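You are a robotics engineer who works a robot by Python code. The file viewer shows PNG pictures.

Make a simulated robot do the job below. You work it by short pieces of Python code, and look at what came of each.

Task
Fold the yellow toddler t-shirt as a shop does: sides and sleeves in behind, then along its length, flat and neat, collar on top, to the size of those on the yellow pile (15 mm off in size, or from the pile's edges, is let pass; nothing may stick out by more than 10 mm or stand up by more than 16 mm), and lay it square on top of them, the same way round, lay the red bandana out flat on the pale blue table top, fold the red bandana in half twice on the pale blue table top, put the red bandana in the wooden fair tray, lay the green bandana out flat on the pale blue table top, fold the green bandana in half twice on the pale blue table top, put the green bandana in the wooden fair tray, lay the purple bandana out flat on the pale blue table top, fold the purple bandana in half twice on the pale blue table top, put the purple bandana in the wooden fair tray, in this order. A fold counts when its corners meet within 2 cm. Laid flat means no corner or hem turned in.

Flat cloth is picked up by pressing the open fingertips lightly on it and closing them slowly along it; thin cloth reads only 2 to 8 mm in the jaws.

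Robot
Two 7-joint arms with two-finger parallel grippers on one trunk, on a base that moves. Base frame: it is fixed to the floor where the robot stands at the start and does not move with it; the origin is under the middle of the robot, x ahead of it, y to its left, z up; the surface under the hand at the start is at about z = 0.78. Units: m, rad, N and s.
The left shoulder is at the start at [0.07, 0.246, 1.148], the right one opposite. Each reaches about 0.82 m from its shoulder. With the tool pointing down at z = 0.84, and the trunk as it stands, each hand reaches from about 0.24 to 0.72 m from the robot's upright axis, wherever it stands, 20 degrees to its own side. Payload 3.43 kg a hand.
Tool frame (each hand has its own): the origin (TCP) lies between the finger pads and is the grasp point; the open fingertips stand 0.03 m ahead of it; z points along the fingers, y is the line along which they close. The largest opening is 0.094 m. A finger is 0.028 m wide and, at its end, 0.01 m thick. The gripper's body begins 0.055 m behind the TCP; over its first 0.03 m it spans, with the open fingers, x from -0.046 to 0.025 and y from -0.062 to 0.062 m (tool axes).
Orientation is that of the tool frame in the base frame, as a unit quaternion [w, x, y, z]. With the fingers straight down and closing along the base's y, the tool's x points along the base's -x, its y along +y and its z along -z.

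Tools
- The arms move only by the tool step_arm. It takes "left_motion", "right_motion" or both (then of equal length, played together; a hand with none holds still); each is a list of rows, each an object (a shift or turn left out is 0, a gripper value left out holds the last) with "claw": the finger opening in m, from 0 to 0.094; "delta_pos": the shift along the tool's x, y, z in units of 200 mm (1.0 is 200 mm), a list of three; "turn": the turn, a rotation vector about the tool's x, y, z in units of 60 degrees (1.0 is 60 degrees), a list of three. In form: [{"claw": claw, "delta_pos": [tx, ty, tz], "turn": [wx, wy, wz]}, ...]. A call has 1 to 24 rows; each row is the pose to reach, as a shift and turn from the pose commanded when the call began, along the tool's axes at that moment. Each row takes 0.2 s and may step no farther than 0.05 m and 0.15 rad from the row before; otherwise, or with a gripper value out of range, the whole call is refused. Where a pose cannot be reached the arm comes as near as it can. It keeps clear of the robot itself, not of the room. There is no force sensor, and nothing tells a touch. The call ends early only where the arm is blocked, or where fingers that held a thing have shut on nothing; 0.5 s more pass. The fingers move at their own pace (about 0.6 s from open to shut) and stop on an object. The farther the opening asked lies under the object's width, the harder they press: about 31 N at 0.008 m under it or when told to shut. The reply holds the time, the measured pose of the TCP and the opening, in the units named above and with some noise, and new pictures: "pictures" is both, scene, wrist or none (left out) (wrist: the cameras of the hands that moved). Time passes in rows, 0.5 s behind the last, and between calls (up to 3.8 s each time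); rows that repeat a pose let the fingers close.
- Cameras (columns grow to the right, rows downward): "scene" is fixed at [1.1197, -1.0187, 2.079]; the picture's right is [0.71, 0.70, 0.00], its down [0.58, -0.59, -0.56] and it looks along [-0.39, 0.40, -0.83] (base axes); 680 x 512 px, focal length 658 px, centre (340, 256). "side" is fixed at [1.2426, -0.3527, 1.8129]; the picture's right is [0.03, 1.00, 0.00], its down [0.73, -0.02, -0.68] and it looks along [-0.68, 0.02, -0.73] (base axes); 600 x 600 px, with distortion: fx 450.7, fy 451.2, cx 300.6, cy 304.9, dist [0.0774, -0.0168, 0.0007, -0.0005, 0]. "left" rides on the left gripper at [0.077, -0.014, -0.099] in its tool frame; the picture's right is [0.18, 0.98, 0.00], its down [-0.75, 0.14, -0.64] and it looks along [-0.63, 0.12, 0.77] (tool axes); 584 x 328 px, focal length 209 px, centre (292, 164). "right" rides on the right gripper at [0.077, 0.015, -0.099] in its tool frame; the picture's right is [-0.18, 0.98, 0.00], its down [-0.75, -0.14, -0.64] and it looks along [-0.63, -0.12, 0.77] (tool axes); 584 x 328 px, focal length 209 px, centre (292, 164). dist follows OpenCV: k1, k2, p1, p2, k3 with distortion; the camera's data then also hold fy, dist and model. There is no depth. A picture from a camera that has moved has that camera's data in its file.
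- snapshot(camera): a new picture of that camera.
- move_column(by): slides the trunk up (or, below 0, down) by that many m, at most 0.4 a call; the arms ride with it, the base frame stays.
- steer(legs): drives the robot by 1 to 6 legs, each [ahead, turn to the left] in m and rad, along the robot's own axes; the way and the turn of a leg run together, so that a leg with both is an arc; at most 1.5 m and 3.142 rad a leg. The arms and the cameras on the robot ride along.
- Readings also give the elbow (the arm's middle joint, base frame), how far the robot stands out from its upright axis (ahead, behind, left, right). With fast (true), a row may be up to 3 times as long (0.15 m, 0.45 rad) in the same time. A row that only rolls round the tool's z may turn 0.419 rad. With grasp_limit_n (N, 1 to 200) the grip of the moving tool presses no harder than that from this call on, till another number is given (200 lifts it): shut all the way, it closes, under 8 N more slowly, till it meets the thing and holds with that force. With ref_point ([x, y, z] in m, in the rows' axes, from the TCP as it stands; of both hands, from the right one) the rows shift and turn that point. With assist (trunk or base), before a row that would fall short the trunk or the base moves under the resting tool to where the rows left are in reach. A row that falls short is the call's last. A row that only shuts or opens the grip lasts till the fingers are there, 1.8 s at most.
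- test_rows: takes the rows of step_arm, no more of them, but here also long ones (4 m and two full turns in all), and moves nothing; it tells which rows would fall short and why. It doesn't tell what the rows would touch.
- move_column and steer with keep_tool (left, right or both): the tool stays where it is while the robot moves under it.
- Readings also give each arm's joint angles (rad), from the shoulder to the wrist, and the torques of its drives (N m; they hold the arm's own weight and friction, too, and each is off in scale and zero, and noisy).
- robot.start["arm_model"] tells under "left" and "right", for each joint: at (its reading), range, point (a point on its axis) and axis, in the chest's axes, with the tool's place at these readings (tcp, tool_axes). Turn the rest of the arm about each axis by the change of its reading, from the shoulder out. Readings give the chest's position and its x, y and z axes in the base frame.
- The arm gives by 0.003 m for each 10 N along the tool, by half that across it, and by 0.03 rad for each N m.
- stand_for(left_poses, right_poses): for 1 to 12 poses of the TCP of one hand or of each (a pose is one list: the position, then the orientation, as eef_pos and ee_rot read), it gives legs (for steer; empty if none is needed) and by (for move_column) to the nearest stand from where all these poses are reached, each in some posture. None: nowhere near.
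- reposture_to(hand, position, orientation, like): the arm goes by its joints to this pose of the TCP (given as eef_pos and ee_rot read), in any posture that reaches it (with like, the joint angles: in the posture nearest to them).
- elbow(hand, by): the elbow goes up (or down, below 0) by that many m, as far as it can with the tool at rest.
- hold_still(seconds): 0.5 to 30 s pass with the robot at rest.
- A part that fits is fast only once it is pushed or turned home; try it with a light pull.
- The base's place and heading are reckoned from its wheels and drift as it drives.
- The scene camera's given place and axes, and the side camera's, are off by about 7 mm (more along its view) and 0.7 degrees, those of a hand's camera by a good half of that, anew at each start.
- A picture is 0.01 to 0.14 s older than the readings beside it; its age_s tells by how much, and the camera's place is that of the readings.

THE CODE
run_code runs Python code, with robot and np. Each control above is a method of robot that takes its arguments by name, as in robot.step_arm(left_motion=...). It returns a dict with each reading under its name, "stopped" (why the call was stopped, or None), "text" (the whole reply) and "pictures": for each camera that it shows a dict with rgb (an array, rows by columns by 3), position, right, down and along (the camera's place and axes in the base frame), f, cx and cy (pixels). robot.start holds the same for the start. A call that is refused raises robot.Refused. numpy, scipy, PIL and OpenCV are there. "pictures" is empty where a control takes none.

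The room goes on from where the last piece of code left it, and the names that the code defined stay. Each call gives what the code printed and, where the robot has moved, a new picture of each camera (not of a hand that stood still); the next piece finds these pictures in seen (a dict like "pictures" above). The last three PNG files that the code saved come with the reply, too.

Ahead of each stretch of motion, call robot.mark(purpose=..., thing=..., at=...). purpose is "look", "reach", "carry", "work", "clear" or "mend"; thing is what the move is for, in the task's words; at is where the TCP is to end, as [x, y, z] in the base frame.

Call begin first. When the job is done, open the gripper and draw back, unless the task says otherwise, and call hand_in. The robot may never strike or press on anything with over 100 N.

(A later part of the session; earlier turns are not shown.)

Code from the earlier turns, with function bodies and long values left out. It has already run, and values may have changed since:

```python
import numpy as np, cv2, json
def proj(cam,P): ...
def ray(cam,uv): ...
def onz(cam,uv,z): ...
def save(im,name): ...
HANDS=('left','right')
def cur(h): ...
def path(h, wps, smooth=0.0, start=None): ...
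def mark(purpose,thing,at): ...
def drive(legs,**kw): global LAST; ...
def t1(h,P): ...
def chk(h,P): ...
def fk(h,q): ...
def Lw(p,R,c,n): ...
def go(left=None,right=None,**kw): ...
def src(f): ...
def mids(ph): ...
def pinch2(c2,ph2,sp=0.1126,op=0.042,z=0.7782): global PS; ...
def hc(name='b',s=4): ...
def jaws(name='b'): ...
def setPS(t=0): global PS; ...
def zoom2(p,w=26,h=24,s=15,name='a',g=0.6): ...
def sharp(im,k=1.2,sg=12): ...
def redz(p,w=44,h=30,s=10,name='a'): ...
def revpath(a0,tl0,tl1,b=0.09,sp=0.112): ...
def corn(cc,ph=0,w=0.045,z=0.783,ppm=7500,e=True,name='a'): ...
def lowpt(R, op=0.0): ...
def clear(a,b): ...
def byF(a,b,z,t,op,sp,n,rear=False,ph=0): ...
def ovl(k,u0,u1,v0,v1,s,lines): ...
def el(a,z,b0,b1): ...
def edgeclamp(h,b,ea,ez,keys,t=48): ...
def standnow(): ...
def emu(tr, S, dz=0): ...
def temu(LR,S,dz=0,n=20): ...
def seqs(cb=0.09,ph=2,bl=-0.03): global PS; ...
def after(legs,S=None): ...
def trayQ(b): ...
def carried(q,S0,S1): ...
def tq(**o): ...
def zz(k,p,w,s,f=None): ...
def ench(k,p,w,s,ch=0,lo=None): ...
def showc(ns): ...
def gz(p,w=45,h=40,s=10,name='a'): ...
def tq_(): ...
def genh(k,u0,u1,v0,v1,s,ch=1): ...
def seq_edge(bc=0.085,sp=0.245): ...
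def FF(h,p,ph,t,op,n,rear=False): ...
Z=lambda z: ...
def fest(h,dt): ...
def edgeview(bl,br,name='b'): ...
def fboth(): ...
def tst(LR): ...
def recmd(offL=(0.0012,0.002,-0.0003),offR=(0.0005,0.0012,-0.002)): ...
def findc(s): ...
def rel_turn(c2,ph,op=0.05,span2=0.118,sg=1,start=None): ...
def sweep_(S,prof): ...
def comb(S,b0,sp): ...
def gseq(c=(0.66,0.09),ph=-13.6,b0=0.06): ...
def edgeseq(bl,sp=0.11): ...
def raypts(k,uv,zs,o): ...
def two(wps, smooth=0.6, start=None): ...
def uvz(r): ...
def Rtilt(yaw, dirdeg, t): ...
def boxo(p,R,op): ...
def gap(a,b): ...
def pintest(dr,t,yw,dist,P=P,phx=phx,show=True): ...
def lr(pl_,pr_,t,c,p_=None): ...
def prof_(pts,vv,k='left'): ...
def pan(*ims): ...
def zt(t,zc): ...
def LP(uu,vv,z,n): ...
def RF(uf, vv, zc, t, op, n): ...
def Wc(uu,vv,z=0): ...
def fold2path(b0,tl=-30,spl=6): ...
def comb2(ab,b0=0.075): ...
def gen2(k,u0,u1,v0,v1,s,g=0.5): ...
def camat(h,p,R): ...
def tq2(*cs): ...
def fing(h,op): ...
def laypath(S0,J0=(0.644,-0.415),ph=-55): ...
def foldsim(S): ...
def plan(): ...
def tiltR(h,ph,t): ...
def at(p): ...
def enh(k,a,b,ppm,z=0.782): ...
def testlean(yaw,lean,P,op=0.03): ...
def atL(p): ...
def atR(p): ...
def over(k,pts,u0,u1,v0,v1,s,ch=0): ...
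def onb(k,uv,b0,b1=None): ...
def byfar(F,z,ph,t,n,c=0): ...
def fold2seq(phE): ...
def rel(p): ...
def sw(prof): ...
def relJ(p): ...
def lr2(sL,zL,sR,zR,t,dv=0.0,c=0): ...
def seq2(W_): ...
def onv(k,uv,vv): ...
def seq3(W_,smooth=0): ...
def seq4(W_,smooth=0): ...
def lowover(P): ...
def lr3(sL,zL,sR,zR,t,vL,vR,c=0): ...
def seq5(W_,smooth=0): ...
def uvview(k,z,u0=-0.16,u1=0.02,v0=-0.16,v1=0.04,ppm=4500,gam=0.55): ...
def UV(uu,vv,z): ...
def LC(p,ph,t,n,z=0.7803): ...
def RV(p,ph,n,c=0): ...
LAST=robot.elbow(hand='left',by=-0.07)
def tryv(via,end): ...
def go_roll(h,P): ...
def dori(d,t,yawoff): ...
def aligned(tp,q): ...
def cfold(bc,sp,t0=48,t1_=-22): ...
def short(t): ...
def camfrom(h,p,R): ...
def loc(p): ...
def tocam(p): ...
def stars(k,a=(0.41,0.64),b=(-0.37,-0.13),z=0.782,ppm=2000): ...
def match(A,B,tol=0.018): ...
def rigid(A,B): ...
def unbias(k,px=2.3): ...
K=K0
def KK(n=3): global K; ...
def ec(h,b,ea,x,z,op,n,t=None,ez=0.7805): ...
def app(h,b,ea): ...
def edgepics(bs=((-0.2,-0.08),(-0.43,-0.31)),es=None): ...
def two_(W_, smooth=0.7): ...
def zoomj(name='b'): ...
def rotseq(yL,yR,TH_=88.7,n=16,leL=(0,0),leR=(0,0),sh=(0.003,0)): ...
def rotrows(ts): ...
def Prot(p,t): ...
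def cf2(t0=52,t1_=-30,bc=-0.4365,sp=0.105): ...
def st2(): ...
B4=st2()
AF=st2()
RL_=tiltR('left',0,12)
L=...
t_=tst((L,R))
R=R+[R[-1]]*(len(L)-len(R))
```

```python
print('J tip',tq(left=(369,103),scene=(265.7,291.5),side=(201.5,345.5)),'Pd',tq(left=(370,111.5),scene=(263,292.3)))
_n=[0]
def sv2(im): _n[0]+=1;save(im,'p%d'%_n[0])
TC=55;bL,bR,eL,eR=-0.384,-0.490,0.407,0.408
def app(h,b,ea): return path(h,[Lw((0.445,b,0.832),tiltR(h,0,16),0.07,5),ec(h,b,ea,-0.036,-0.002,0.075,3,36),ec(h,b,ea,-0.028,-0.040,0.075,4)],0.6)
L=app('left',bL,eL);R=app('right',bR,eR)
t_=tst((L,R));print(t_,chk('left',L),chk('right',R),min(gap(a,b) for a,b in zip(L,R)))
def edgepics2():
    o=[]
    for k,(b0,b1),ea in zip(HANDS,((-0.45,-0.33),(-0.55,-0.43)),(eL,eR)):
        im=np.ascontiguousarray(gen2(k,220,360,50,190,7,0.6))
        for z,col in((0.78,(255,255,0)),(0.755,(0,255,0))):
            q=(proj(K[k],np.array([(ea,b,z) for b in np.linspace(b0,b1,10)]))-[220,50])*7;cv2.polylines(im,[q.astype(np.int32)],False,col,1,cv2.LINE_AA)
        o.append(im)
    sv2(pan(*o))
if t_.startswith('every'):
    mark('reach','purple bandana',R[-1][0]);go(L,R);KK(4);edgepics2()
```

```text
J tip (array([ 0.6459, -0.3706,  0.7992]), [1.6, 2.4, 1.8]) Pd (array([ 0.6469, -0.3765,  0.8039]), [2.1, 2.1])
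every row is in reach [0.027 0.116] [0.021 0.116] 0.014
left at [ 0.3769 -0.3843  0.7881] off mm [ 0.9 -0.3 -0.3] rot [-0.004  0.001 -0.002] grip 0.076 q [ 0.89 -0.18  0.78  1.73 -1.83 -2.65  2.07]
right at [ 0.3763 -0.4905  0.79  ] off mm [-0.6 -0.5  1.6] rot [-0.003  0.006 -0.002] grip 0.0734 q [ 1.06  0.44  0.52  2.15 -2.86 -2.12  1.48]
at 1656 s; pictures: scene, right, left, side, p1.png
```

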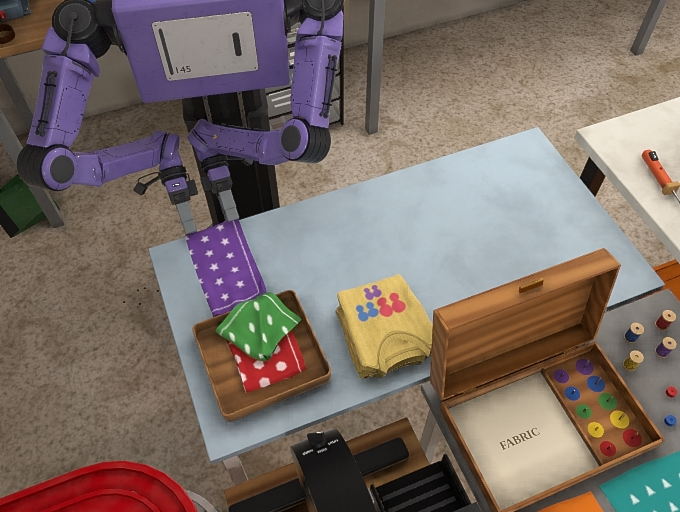

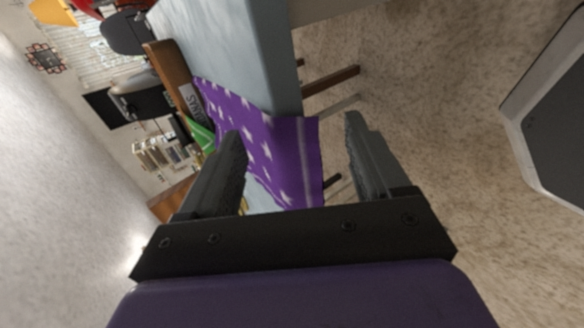

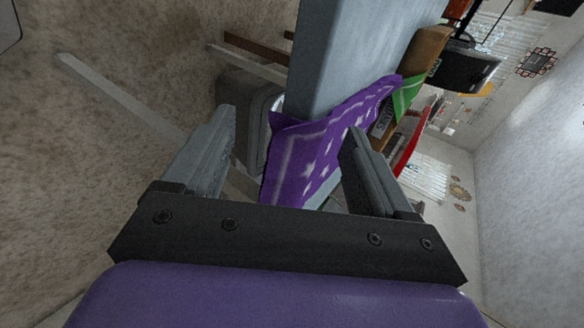

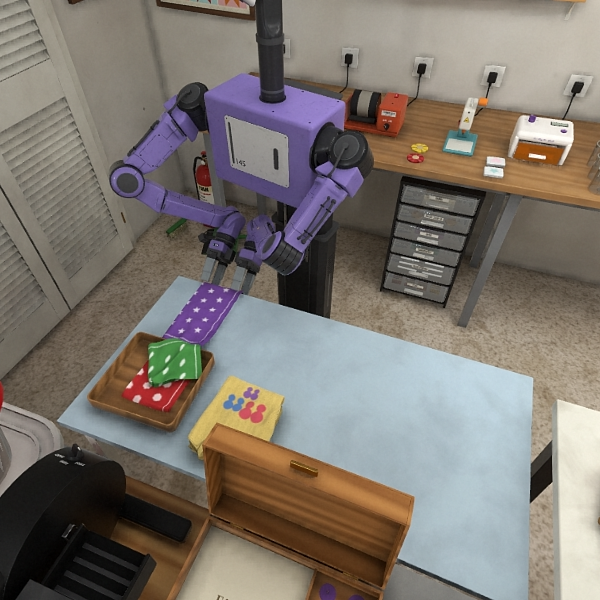

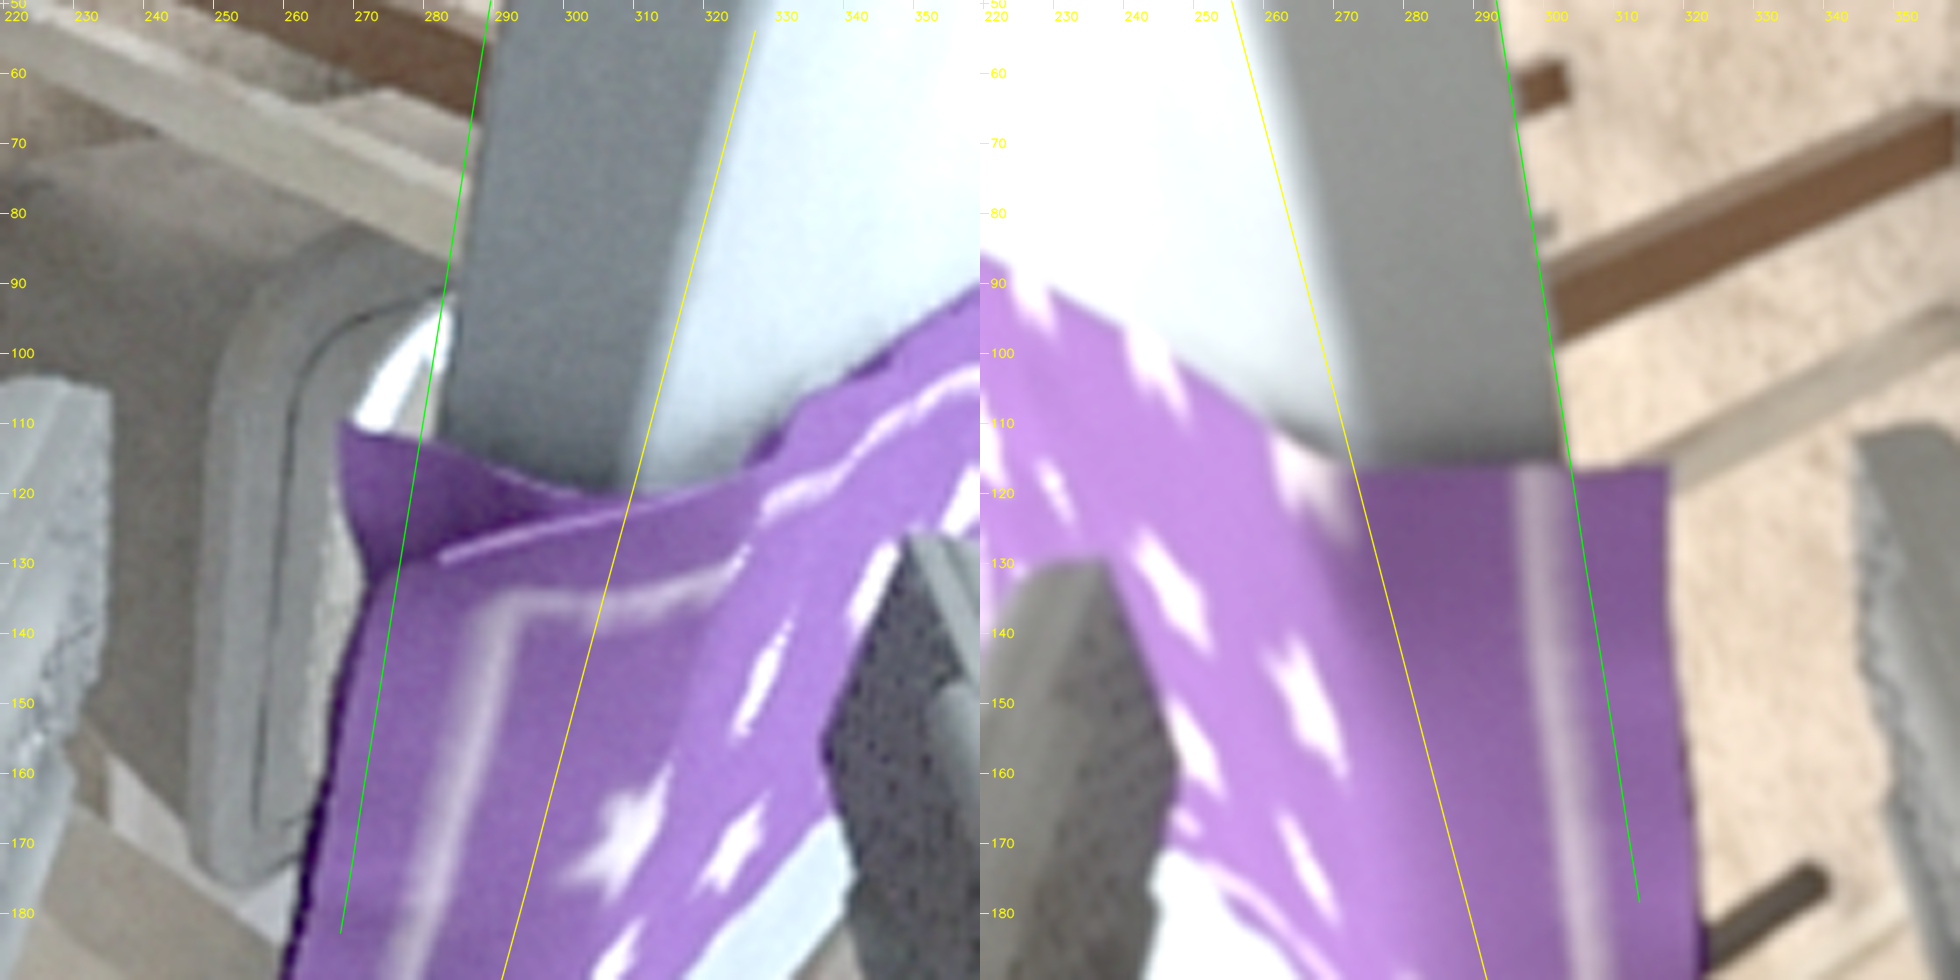

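```python
def onb_(k,c,b):
    r=ray(K[k],np.array(c,float));P0=K[k]['position'];return np.round(P0+r*(b-P0[1])/r[1],4)
print('edge L',onz(K['left'],np.array((312,121.)),0.784),'edge R',onz(K['right'],np.array((271,116.)),0.783))
for b in(-0.368,-0.372):print(b,'Pb',onb_('left',(268,110),b),'Pc',onb_('left',(272,130),b))
print('hem at -0.39',[onb_('left',c,b) for c,b in(((267,150),-0.385),((262,170),-0.40))])
for b in(-0.503,-0.506):print(b,'closed',onb_('right',(318,116),b))
print('closed hem',onb_('right',(319,145),-0.487))
```

```text
edge L [ 0.40098315 -0.36748884  0.784     ] edge R [ 0.40462413 -0.50922099  0.783     ]
-0.368 Pb [ 0.3892 -0.368   0.7574] Pc [ 0.3725 -0.368   0.7746]
-0.372 Pb [ 0.3958 -0.372   0.7524] Pc [ 0.3779 -0.372   0.7707]
hem at -0.39 [array([ 0.3748, -0.385 ,  0.7713]), array([ 0.3721, -0.4   ,  0.7715])]
-0.503 closed [ 0.3884 -0.503   0.757 ]
-0.506 closed [ 0.3836 -0.506   0.7606]
closed hem [ 0.3807 -0.487   0.7647]
at 1656 s; pictures: none, as the robot has not moved
```

```python
kL=[(-0.005,-0.039,0.072,2),(-0.0045,-0.033,0.066,1),(-0.012,-0.026,0.058,1),(-0.017,-0.017,0.048,1),(-0.019,-0.007,0.038,1),(-0.018,0.002,0.03,1),(-0.017,0.008,0.024,2),(-0.0065,0.0025,0.02,3),(-0.006,0.002,0.0,3),(-0.006,0.002,0.0,2)]
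kR=[(-0.012,-0.038,0.072,2),(-0.012,-0.031,0.066,1),(-0.016,-0.024,0.058,1),(-0.019,-0.016,0.048,1),(-0.020,-0.008,0.038,1),(-0.019,0.001,0.03,1),(-0.018,0.007,0.024,2),(-0.0075,0.001,0.02,3),(-0.007,0.0005,0.0,3),(-0.007,0.0005,0.0,2)]
bL,bR=-0.385,-0.491
L=path('left',[ec('left',bL,eL,*k) for k in kL],0);R=path('right',[ec('right',bR,eR,*k) for k in kR],0)
t_=tst((L,R));print(t_)
if t_.startswith('every'):
    go(L[:12],R[:12]);KK(3);edgepics2();Lrest,Rrest=L[12:],R[12:]
```

```text
every row is in reach
left at [ 0.3816 -0.3854  0.8089] off mm [-0.1 -0.4  0.5] rot [-0.003  0.006 -0.004] grip 0.0212 q [ 0.98 -0.2   0.78  1.8  -1.7  -2.7   2.15]
right at [ 0.381  -0.4916  0.8086] off mm [-0.6 -0.6  1.7] rot [-0.001  0.005 -0.004] grip 0.0212 q [ 1.24  0.21  0.38  2.22 -2.55 -2.26  1.79]
at 1659 s; pictures: scene, right, left, side, p2.png
```

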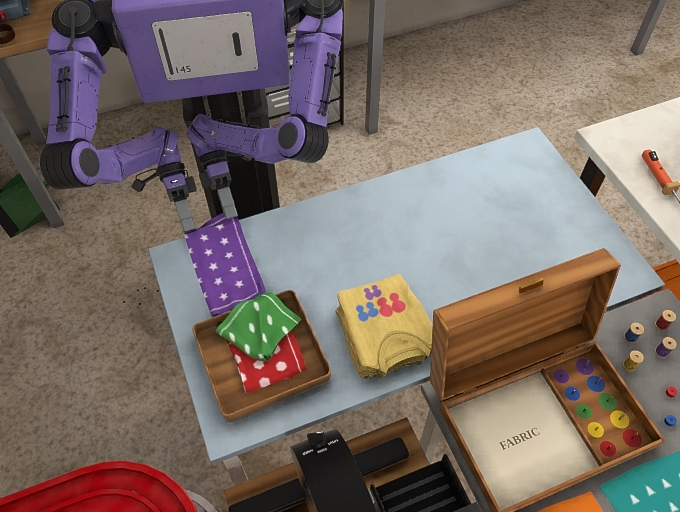

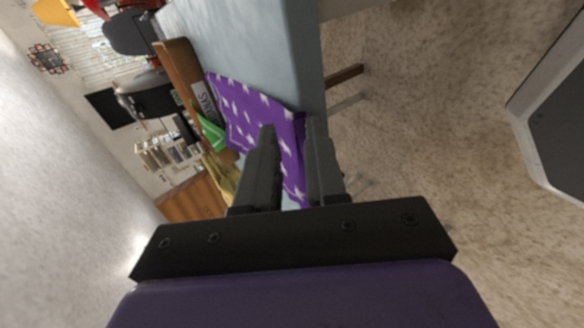

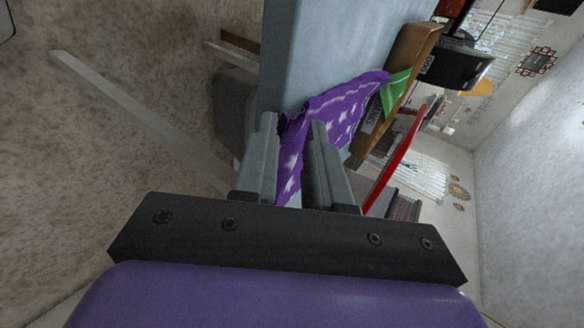

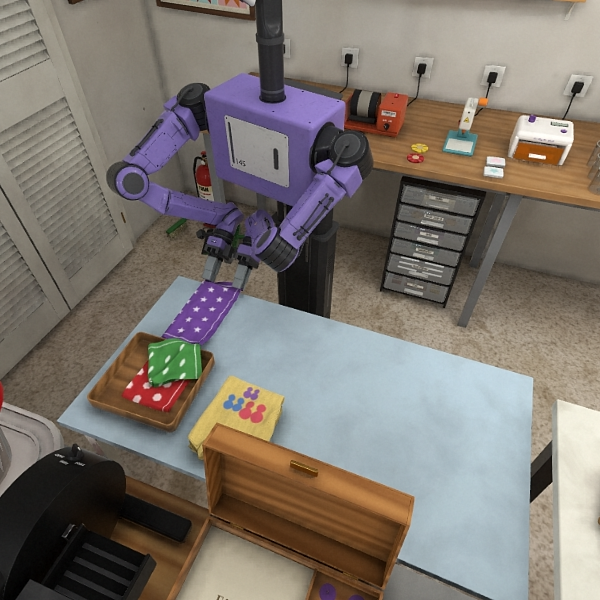

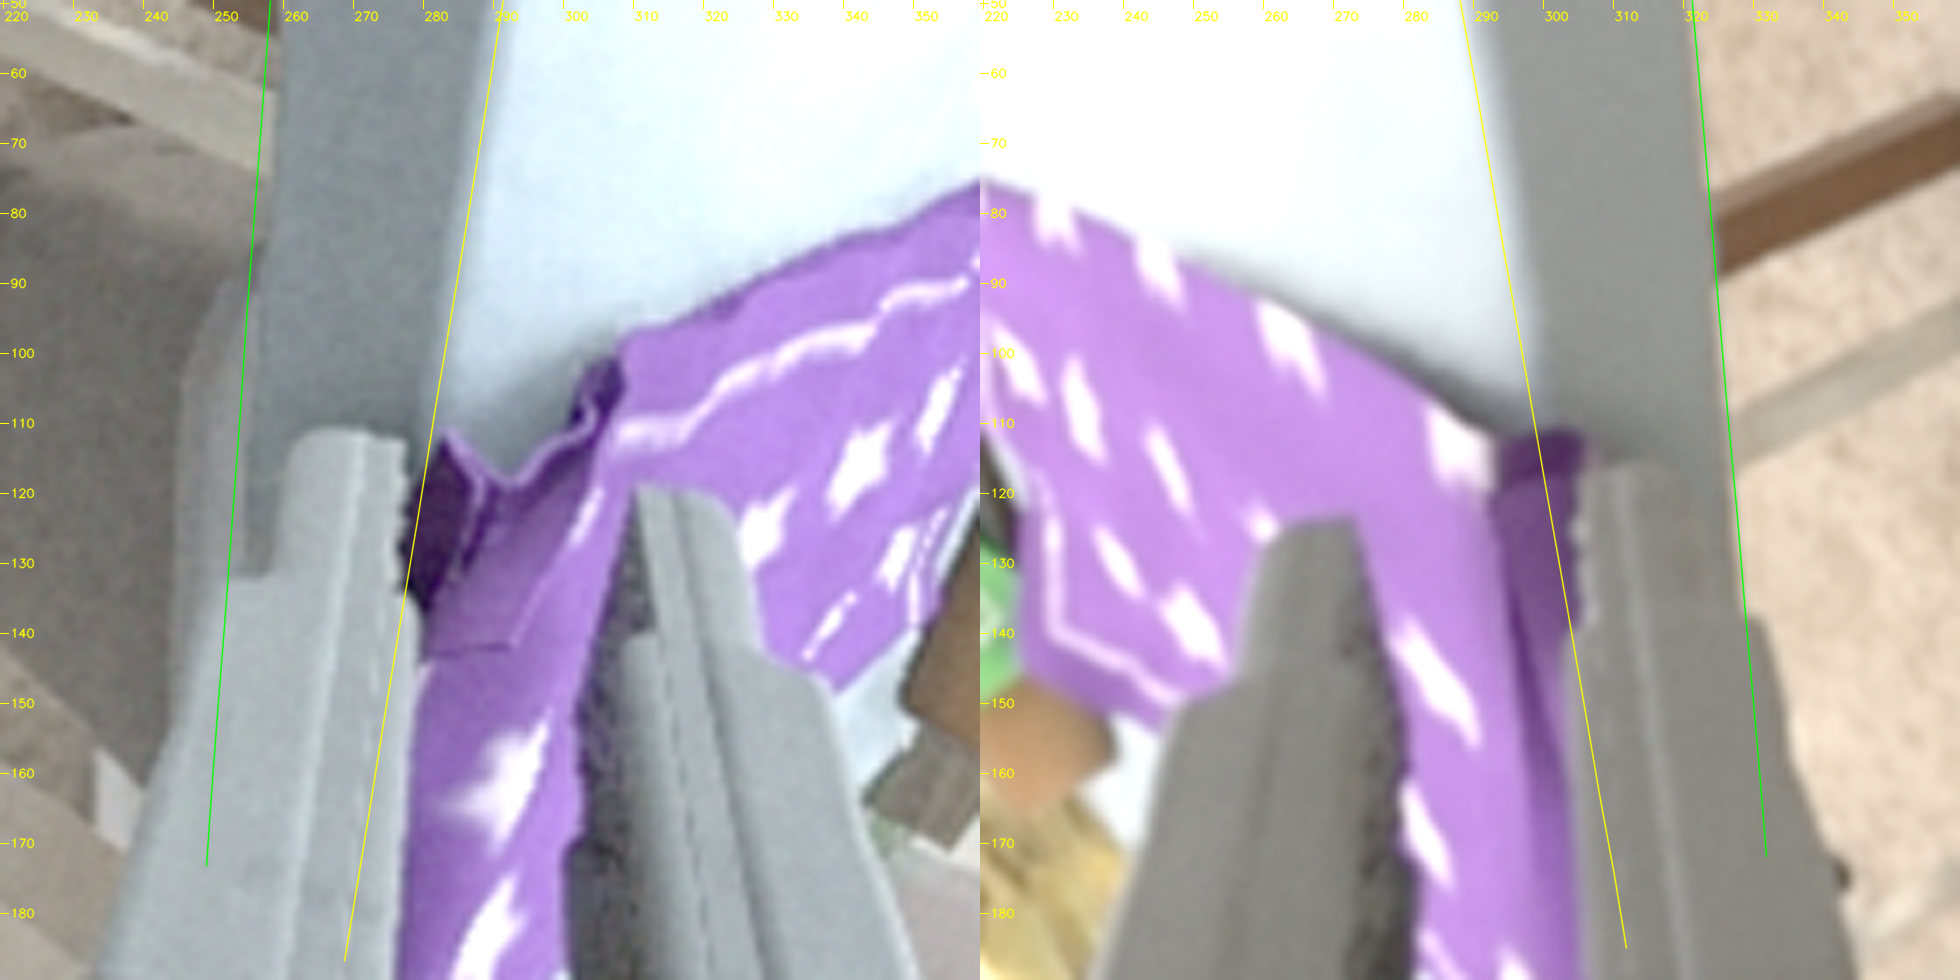

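```python
KK(8)
sv2(pan(gen2('left',265,325,90,160,14,0.4),gen2('right',270,325,95,165,14,0.4)))
sv2(pan(gen2('scene',175,250,200,255,12,0.55),gen2('side',190,255,265,315,14,0.55)))
```

```text
at 1659 s; pictures: p3.png, p4.png
```

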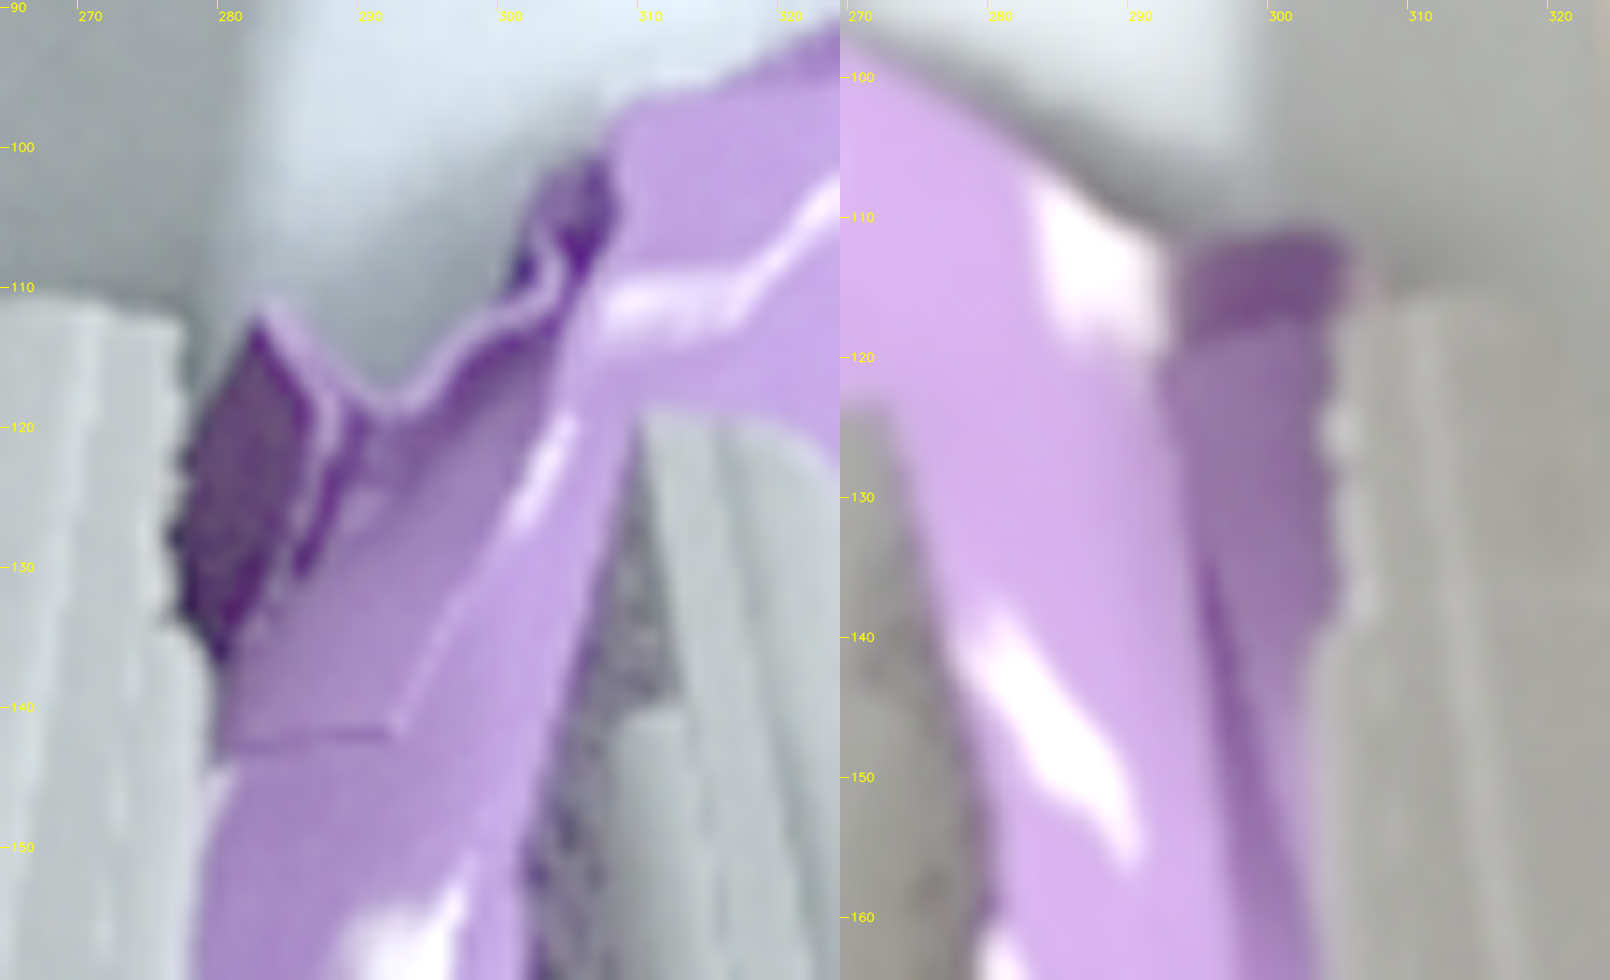

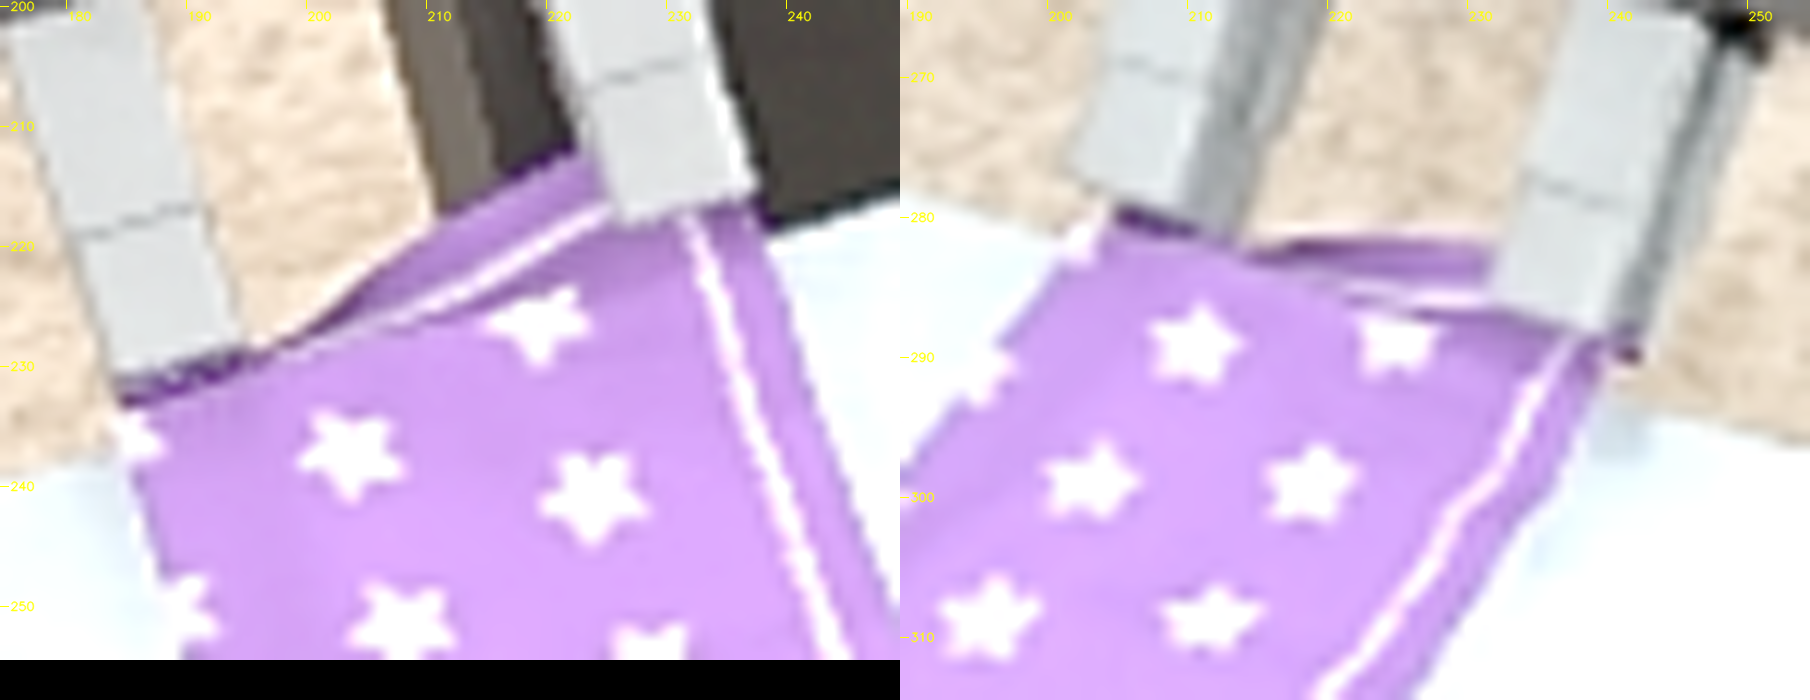

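```python
L=Lrest+path('left',[ec('left',bL,eL,-0.006,0.002,0.0,2)],0,start=Lrest[-1])
R=path('right',[ec('right',bR,eR,-0.024,0.0,0.03,2),ec('right',bR,eR,-0.028,-0.040,0.074,5)],0)
t_=tst((L,R));print(t_)
if t_.startswith('every'):
    mark('mend','purple bandana',R[-1][0]);go(L,R);KK(4);edgepics2()
    sv2(pan(gen2('scene',175,250,200,255,12,0.55),gen2('side',190,255,265,315,14,0.55)))
```

```text
every row is in reach
left at [ 0.3769 -0.3861  0.8011] off mm [ 0.4 -1.1  1.4] rot [-0.006 -0.003 -0.003] grip 0.0026 q [ 0.95 -0.22  0.76  1.76 -1.71 -2.69  2.15]
right at [ 0.3762 -0.4913  0.7893] off mm [-0.4 -0.3  1.3] rot [ 0.001  0.003 -0.004] grip 0.0742 q [ 1.2   0.17  0.35  2.15 -2.54 -2.26  1.83]
at 1661 s; pictures: scene, right, left, side, p5.png, p6.png
```

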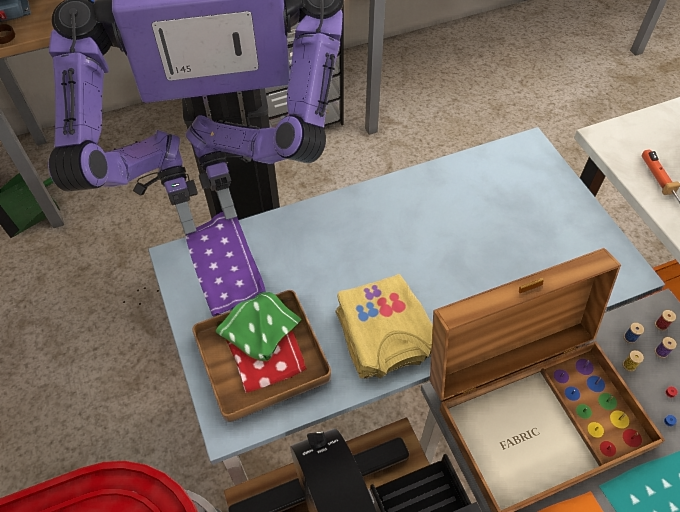

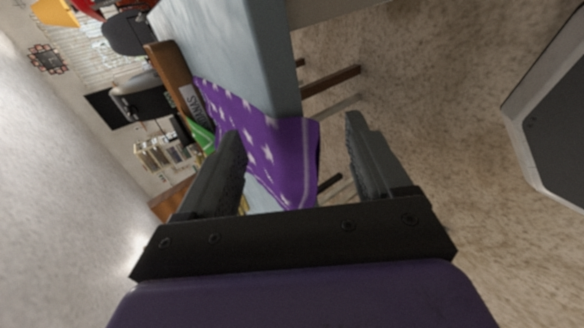

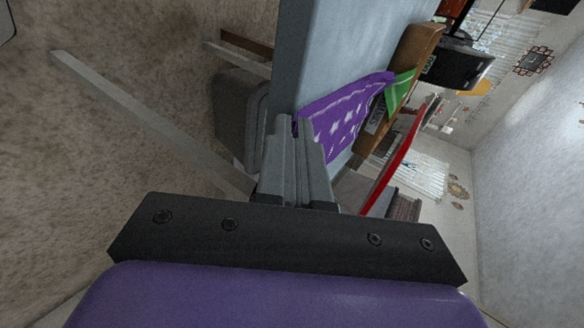

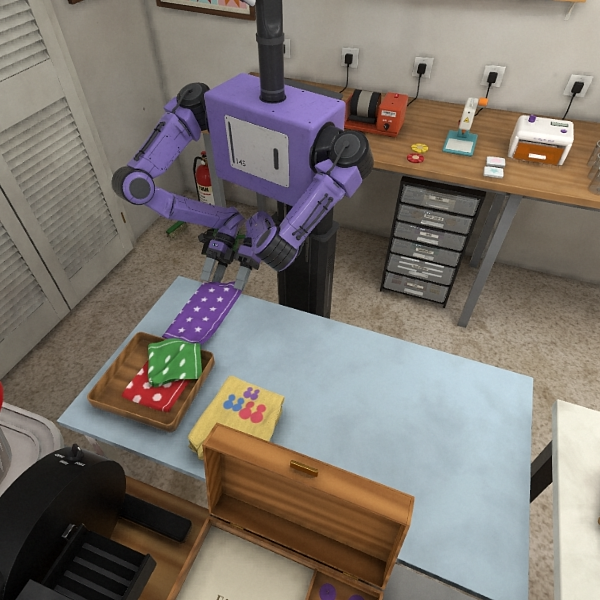

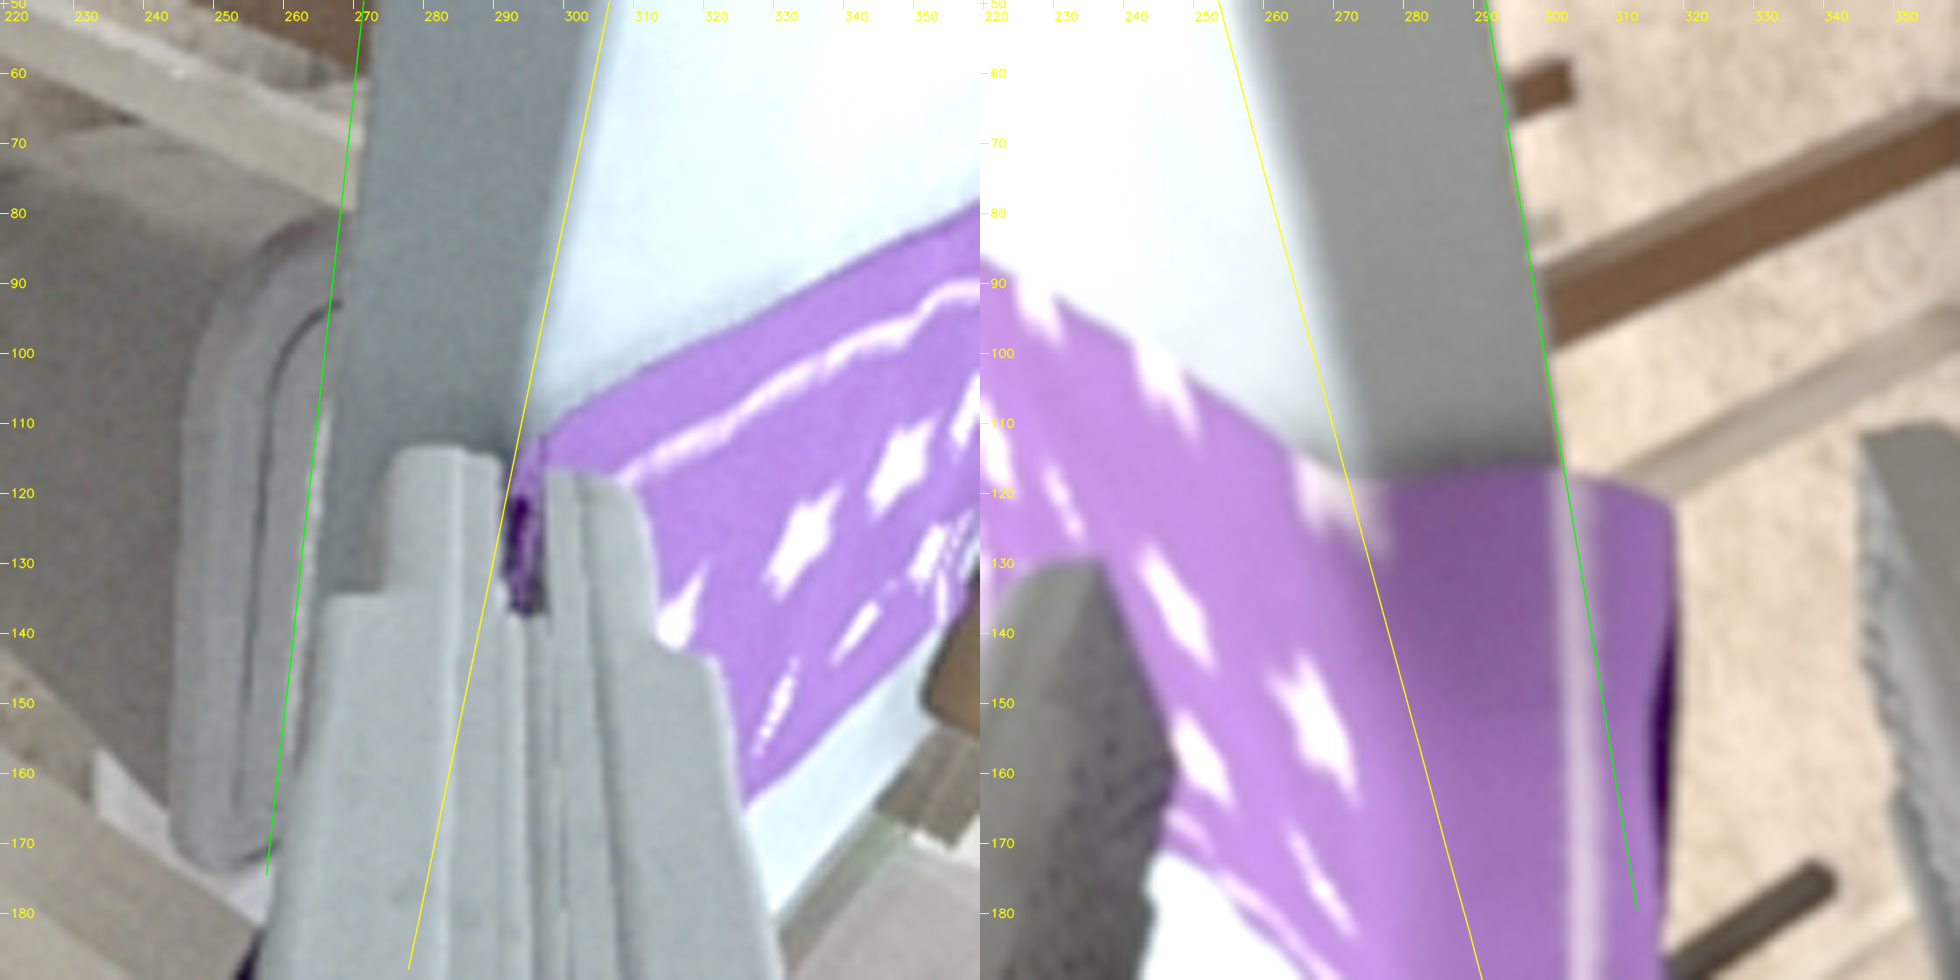

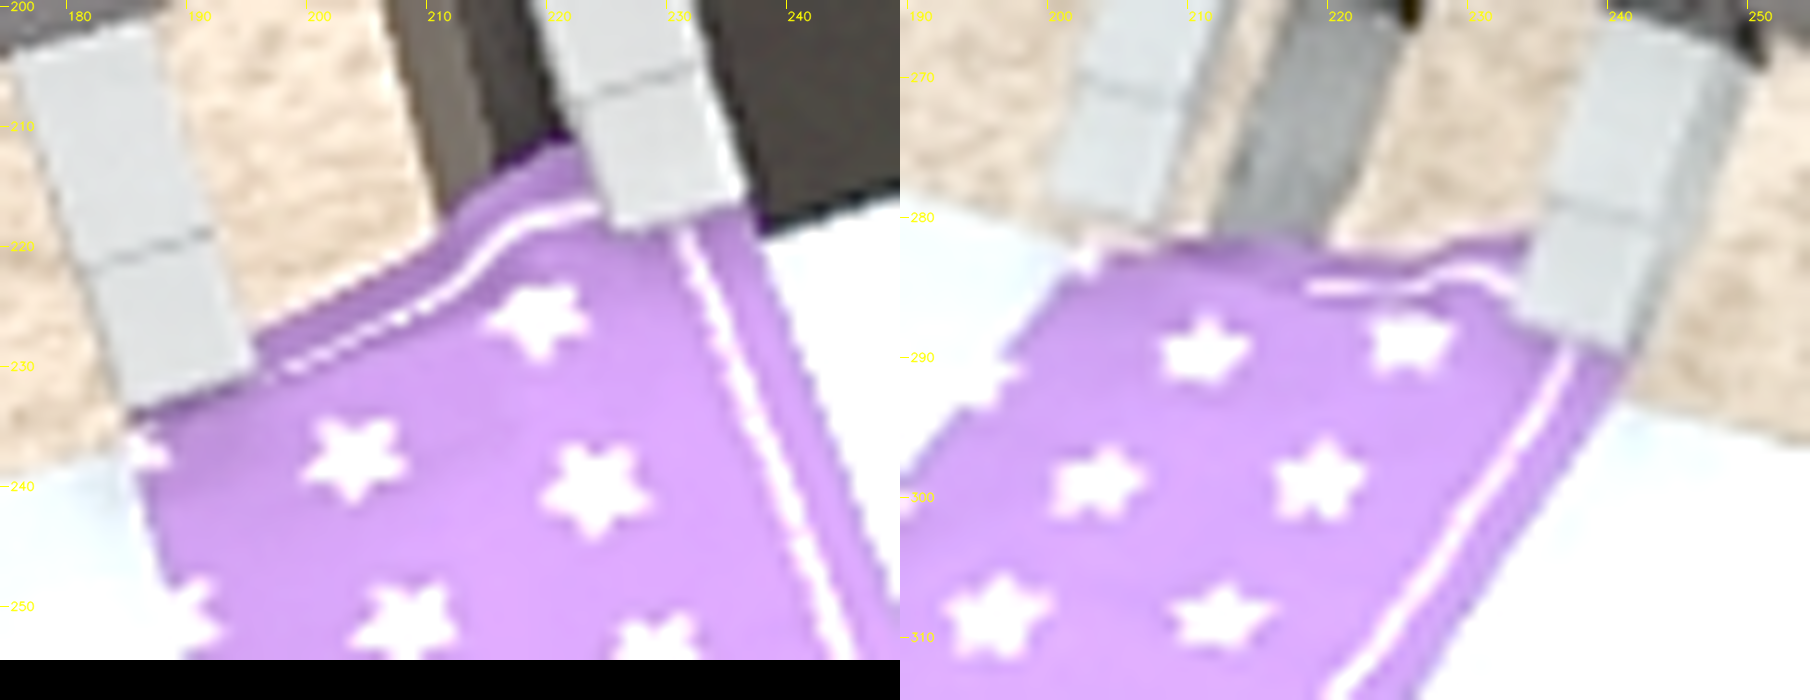

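```python
print([onb_('right',(318,122),b) for b in(-0.501,-0.504,-0.507)],onb_('right',(298,116),-0.507))
kR=[(-0.0035,-0.039,0.072,3),(-0.0035,-0.031,0.064,1),(-0.006,-0.022,0.054,2),(-0.0075,-0.013,0.042,1),(-0.007,-0.005,0.03,1),(-0.0055,0.0005,0.022,2)]
bR=-0.492
R=path('right',[ec('right',bR,eR,*k) for k in kR],0)
t_=t1('right',R);print(t_)
if t_.startswith('every'):
    go(None,R);KK(6)
    sv2(pan(gen2('right',260,330,90,170,11,0.45),gen2('scene',175,250,200,255,12,0.55)))
```

```text
[array([ 0.386 , -0.501 ,  0.7584]), array([ 0.3815, -0.504 ,  0.7617]), array([ 0.377, -0.507,  0.765])] [ 0.3942 -0.507   0.7678]
every row is in reach
right at [ 0.3839 -0.4922  0.8082] off mm [-0.3 -0.2  1. ] rot [-0.001  0.005 -0.003] grip 0.0223 q [ 1.26  0.18  0.36  2.22 -2.52 -2.25  1.82]
at 1664 s; pictures: scene, right, side, p7.png
```

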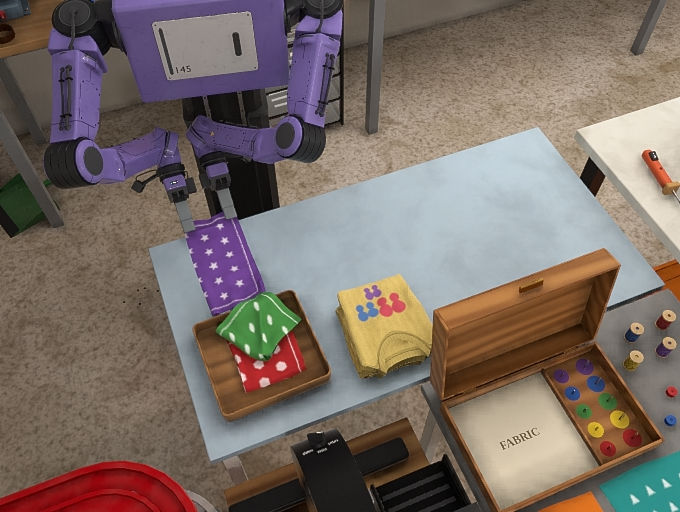

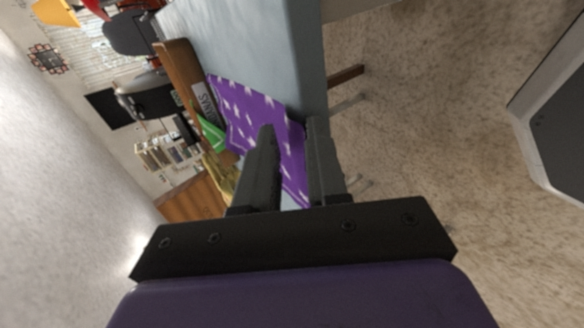

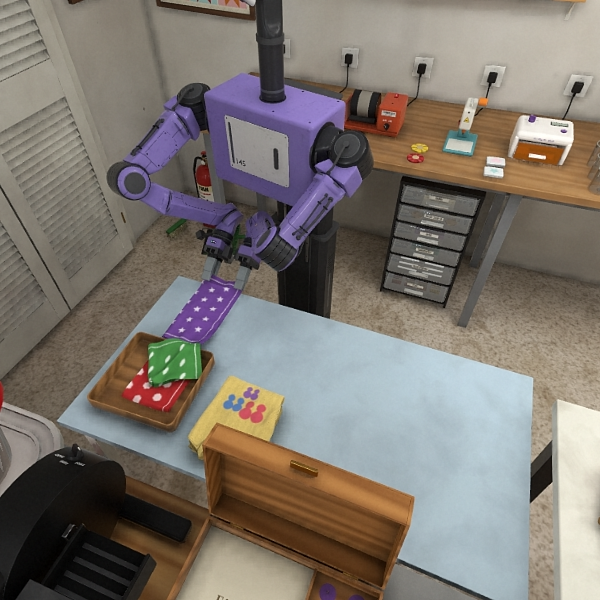

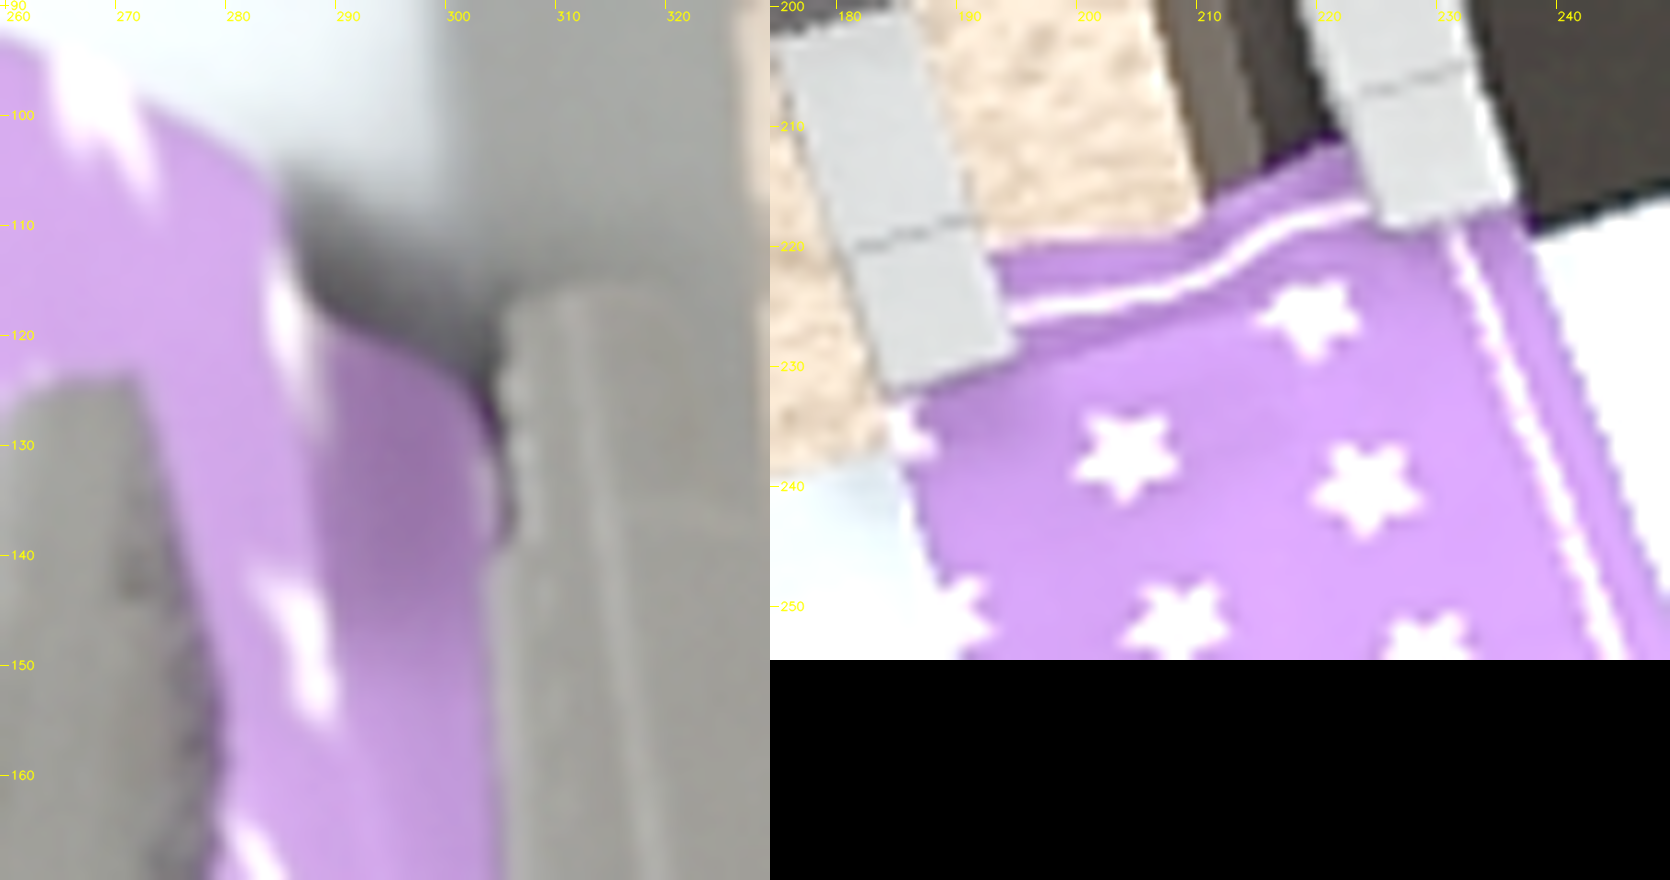

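```python
R=path('right',[ec('right',bR,eR,-0.008,0.0005,0.0,3),ec('right',bR,eR,-0.008,0.0005,0.0,2)],0)
go(None,R)
W_=[(0.421,-0.386,0.815,0.421,-0.492,0.815,45,None,3),(0.458,-0.386,0.852,0.458,-0.492,0.853,22,None,4),(0.50,-0.387,0.886,0.501,-0.493,0.888,4,None,4),(0.537,-0.387,0.887,0.539,-0.493,0.889,-6,None,3),(0.570,-0.388,0.865,0.573,-0.494,0.866,-14,None,3),(0.596,-0.388,0.840,0.599,-0.494,0.836,-20,None,3)]
L,R=two_(W_);t_=tst((L,R));print(t_,chk('left',L),min(gap(a,b) for a,b in zip(L,R)))
if t_.startswith('every') and LAST['right_grip_width']>0.001:
    mark('work','purple bandana (second fold)',(0.625,-0.389,0.808));go(L,R);KK(5)
    sv2(pan(gen2('left',190,410,30,200,4,0.6),gen2('right',180,400,30,200,4,0.6)))
    sv2(pan(gen2('side',150,250,280,365,9,0.7),gen2('scene',180,290,235,325,8,0.7)))
```

```text
right at [ 0.3749 -0.4922  0.8004] off mm [-0.6 -0.2  2.2] rot [ 0.     0.002 -0.004] grip 0.0023 q [ 1.22  0.18  0.36  2.19 -2.53 -2.28  1.83]
every row is in reach [0.016 0.1  ] 0.014
left at [ 0.6063 -0.389   0.8677] off mm [ 0.1 -1.  -0.5] rot [-0.007 -0.001 -0.001] grip 0.0026 q [ 1.17  0.28  1.57  1.3  -1.03 -1.78  0.18]
right at [ 0.6082 -0.4948  0.8653] off mm [-1.  -0.8  1.1] rot [-0.001  0.005 -0.002] grip 0.0023 q [ 1.73  0.09  0.67  1.27 -0.41 -1.31 -0.66]
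at 1670 s; pictures: scene, right, left, side, p8.png, p9.png
```

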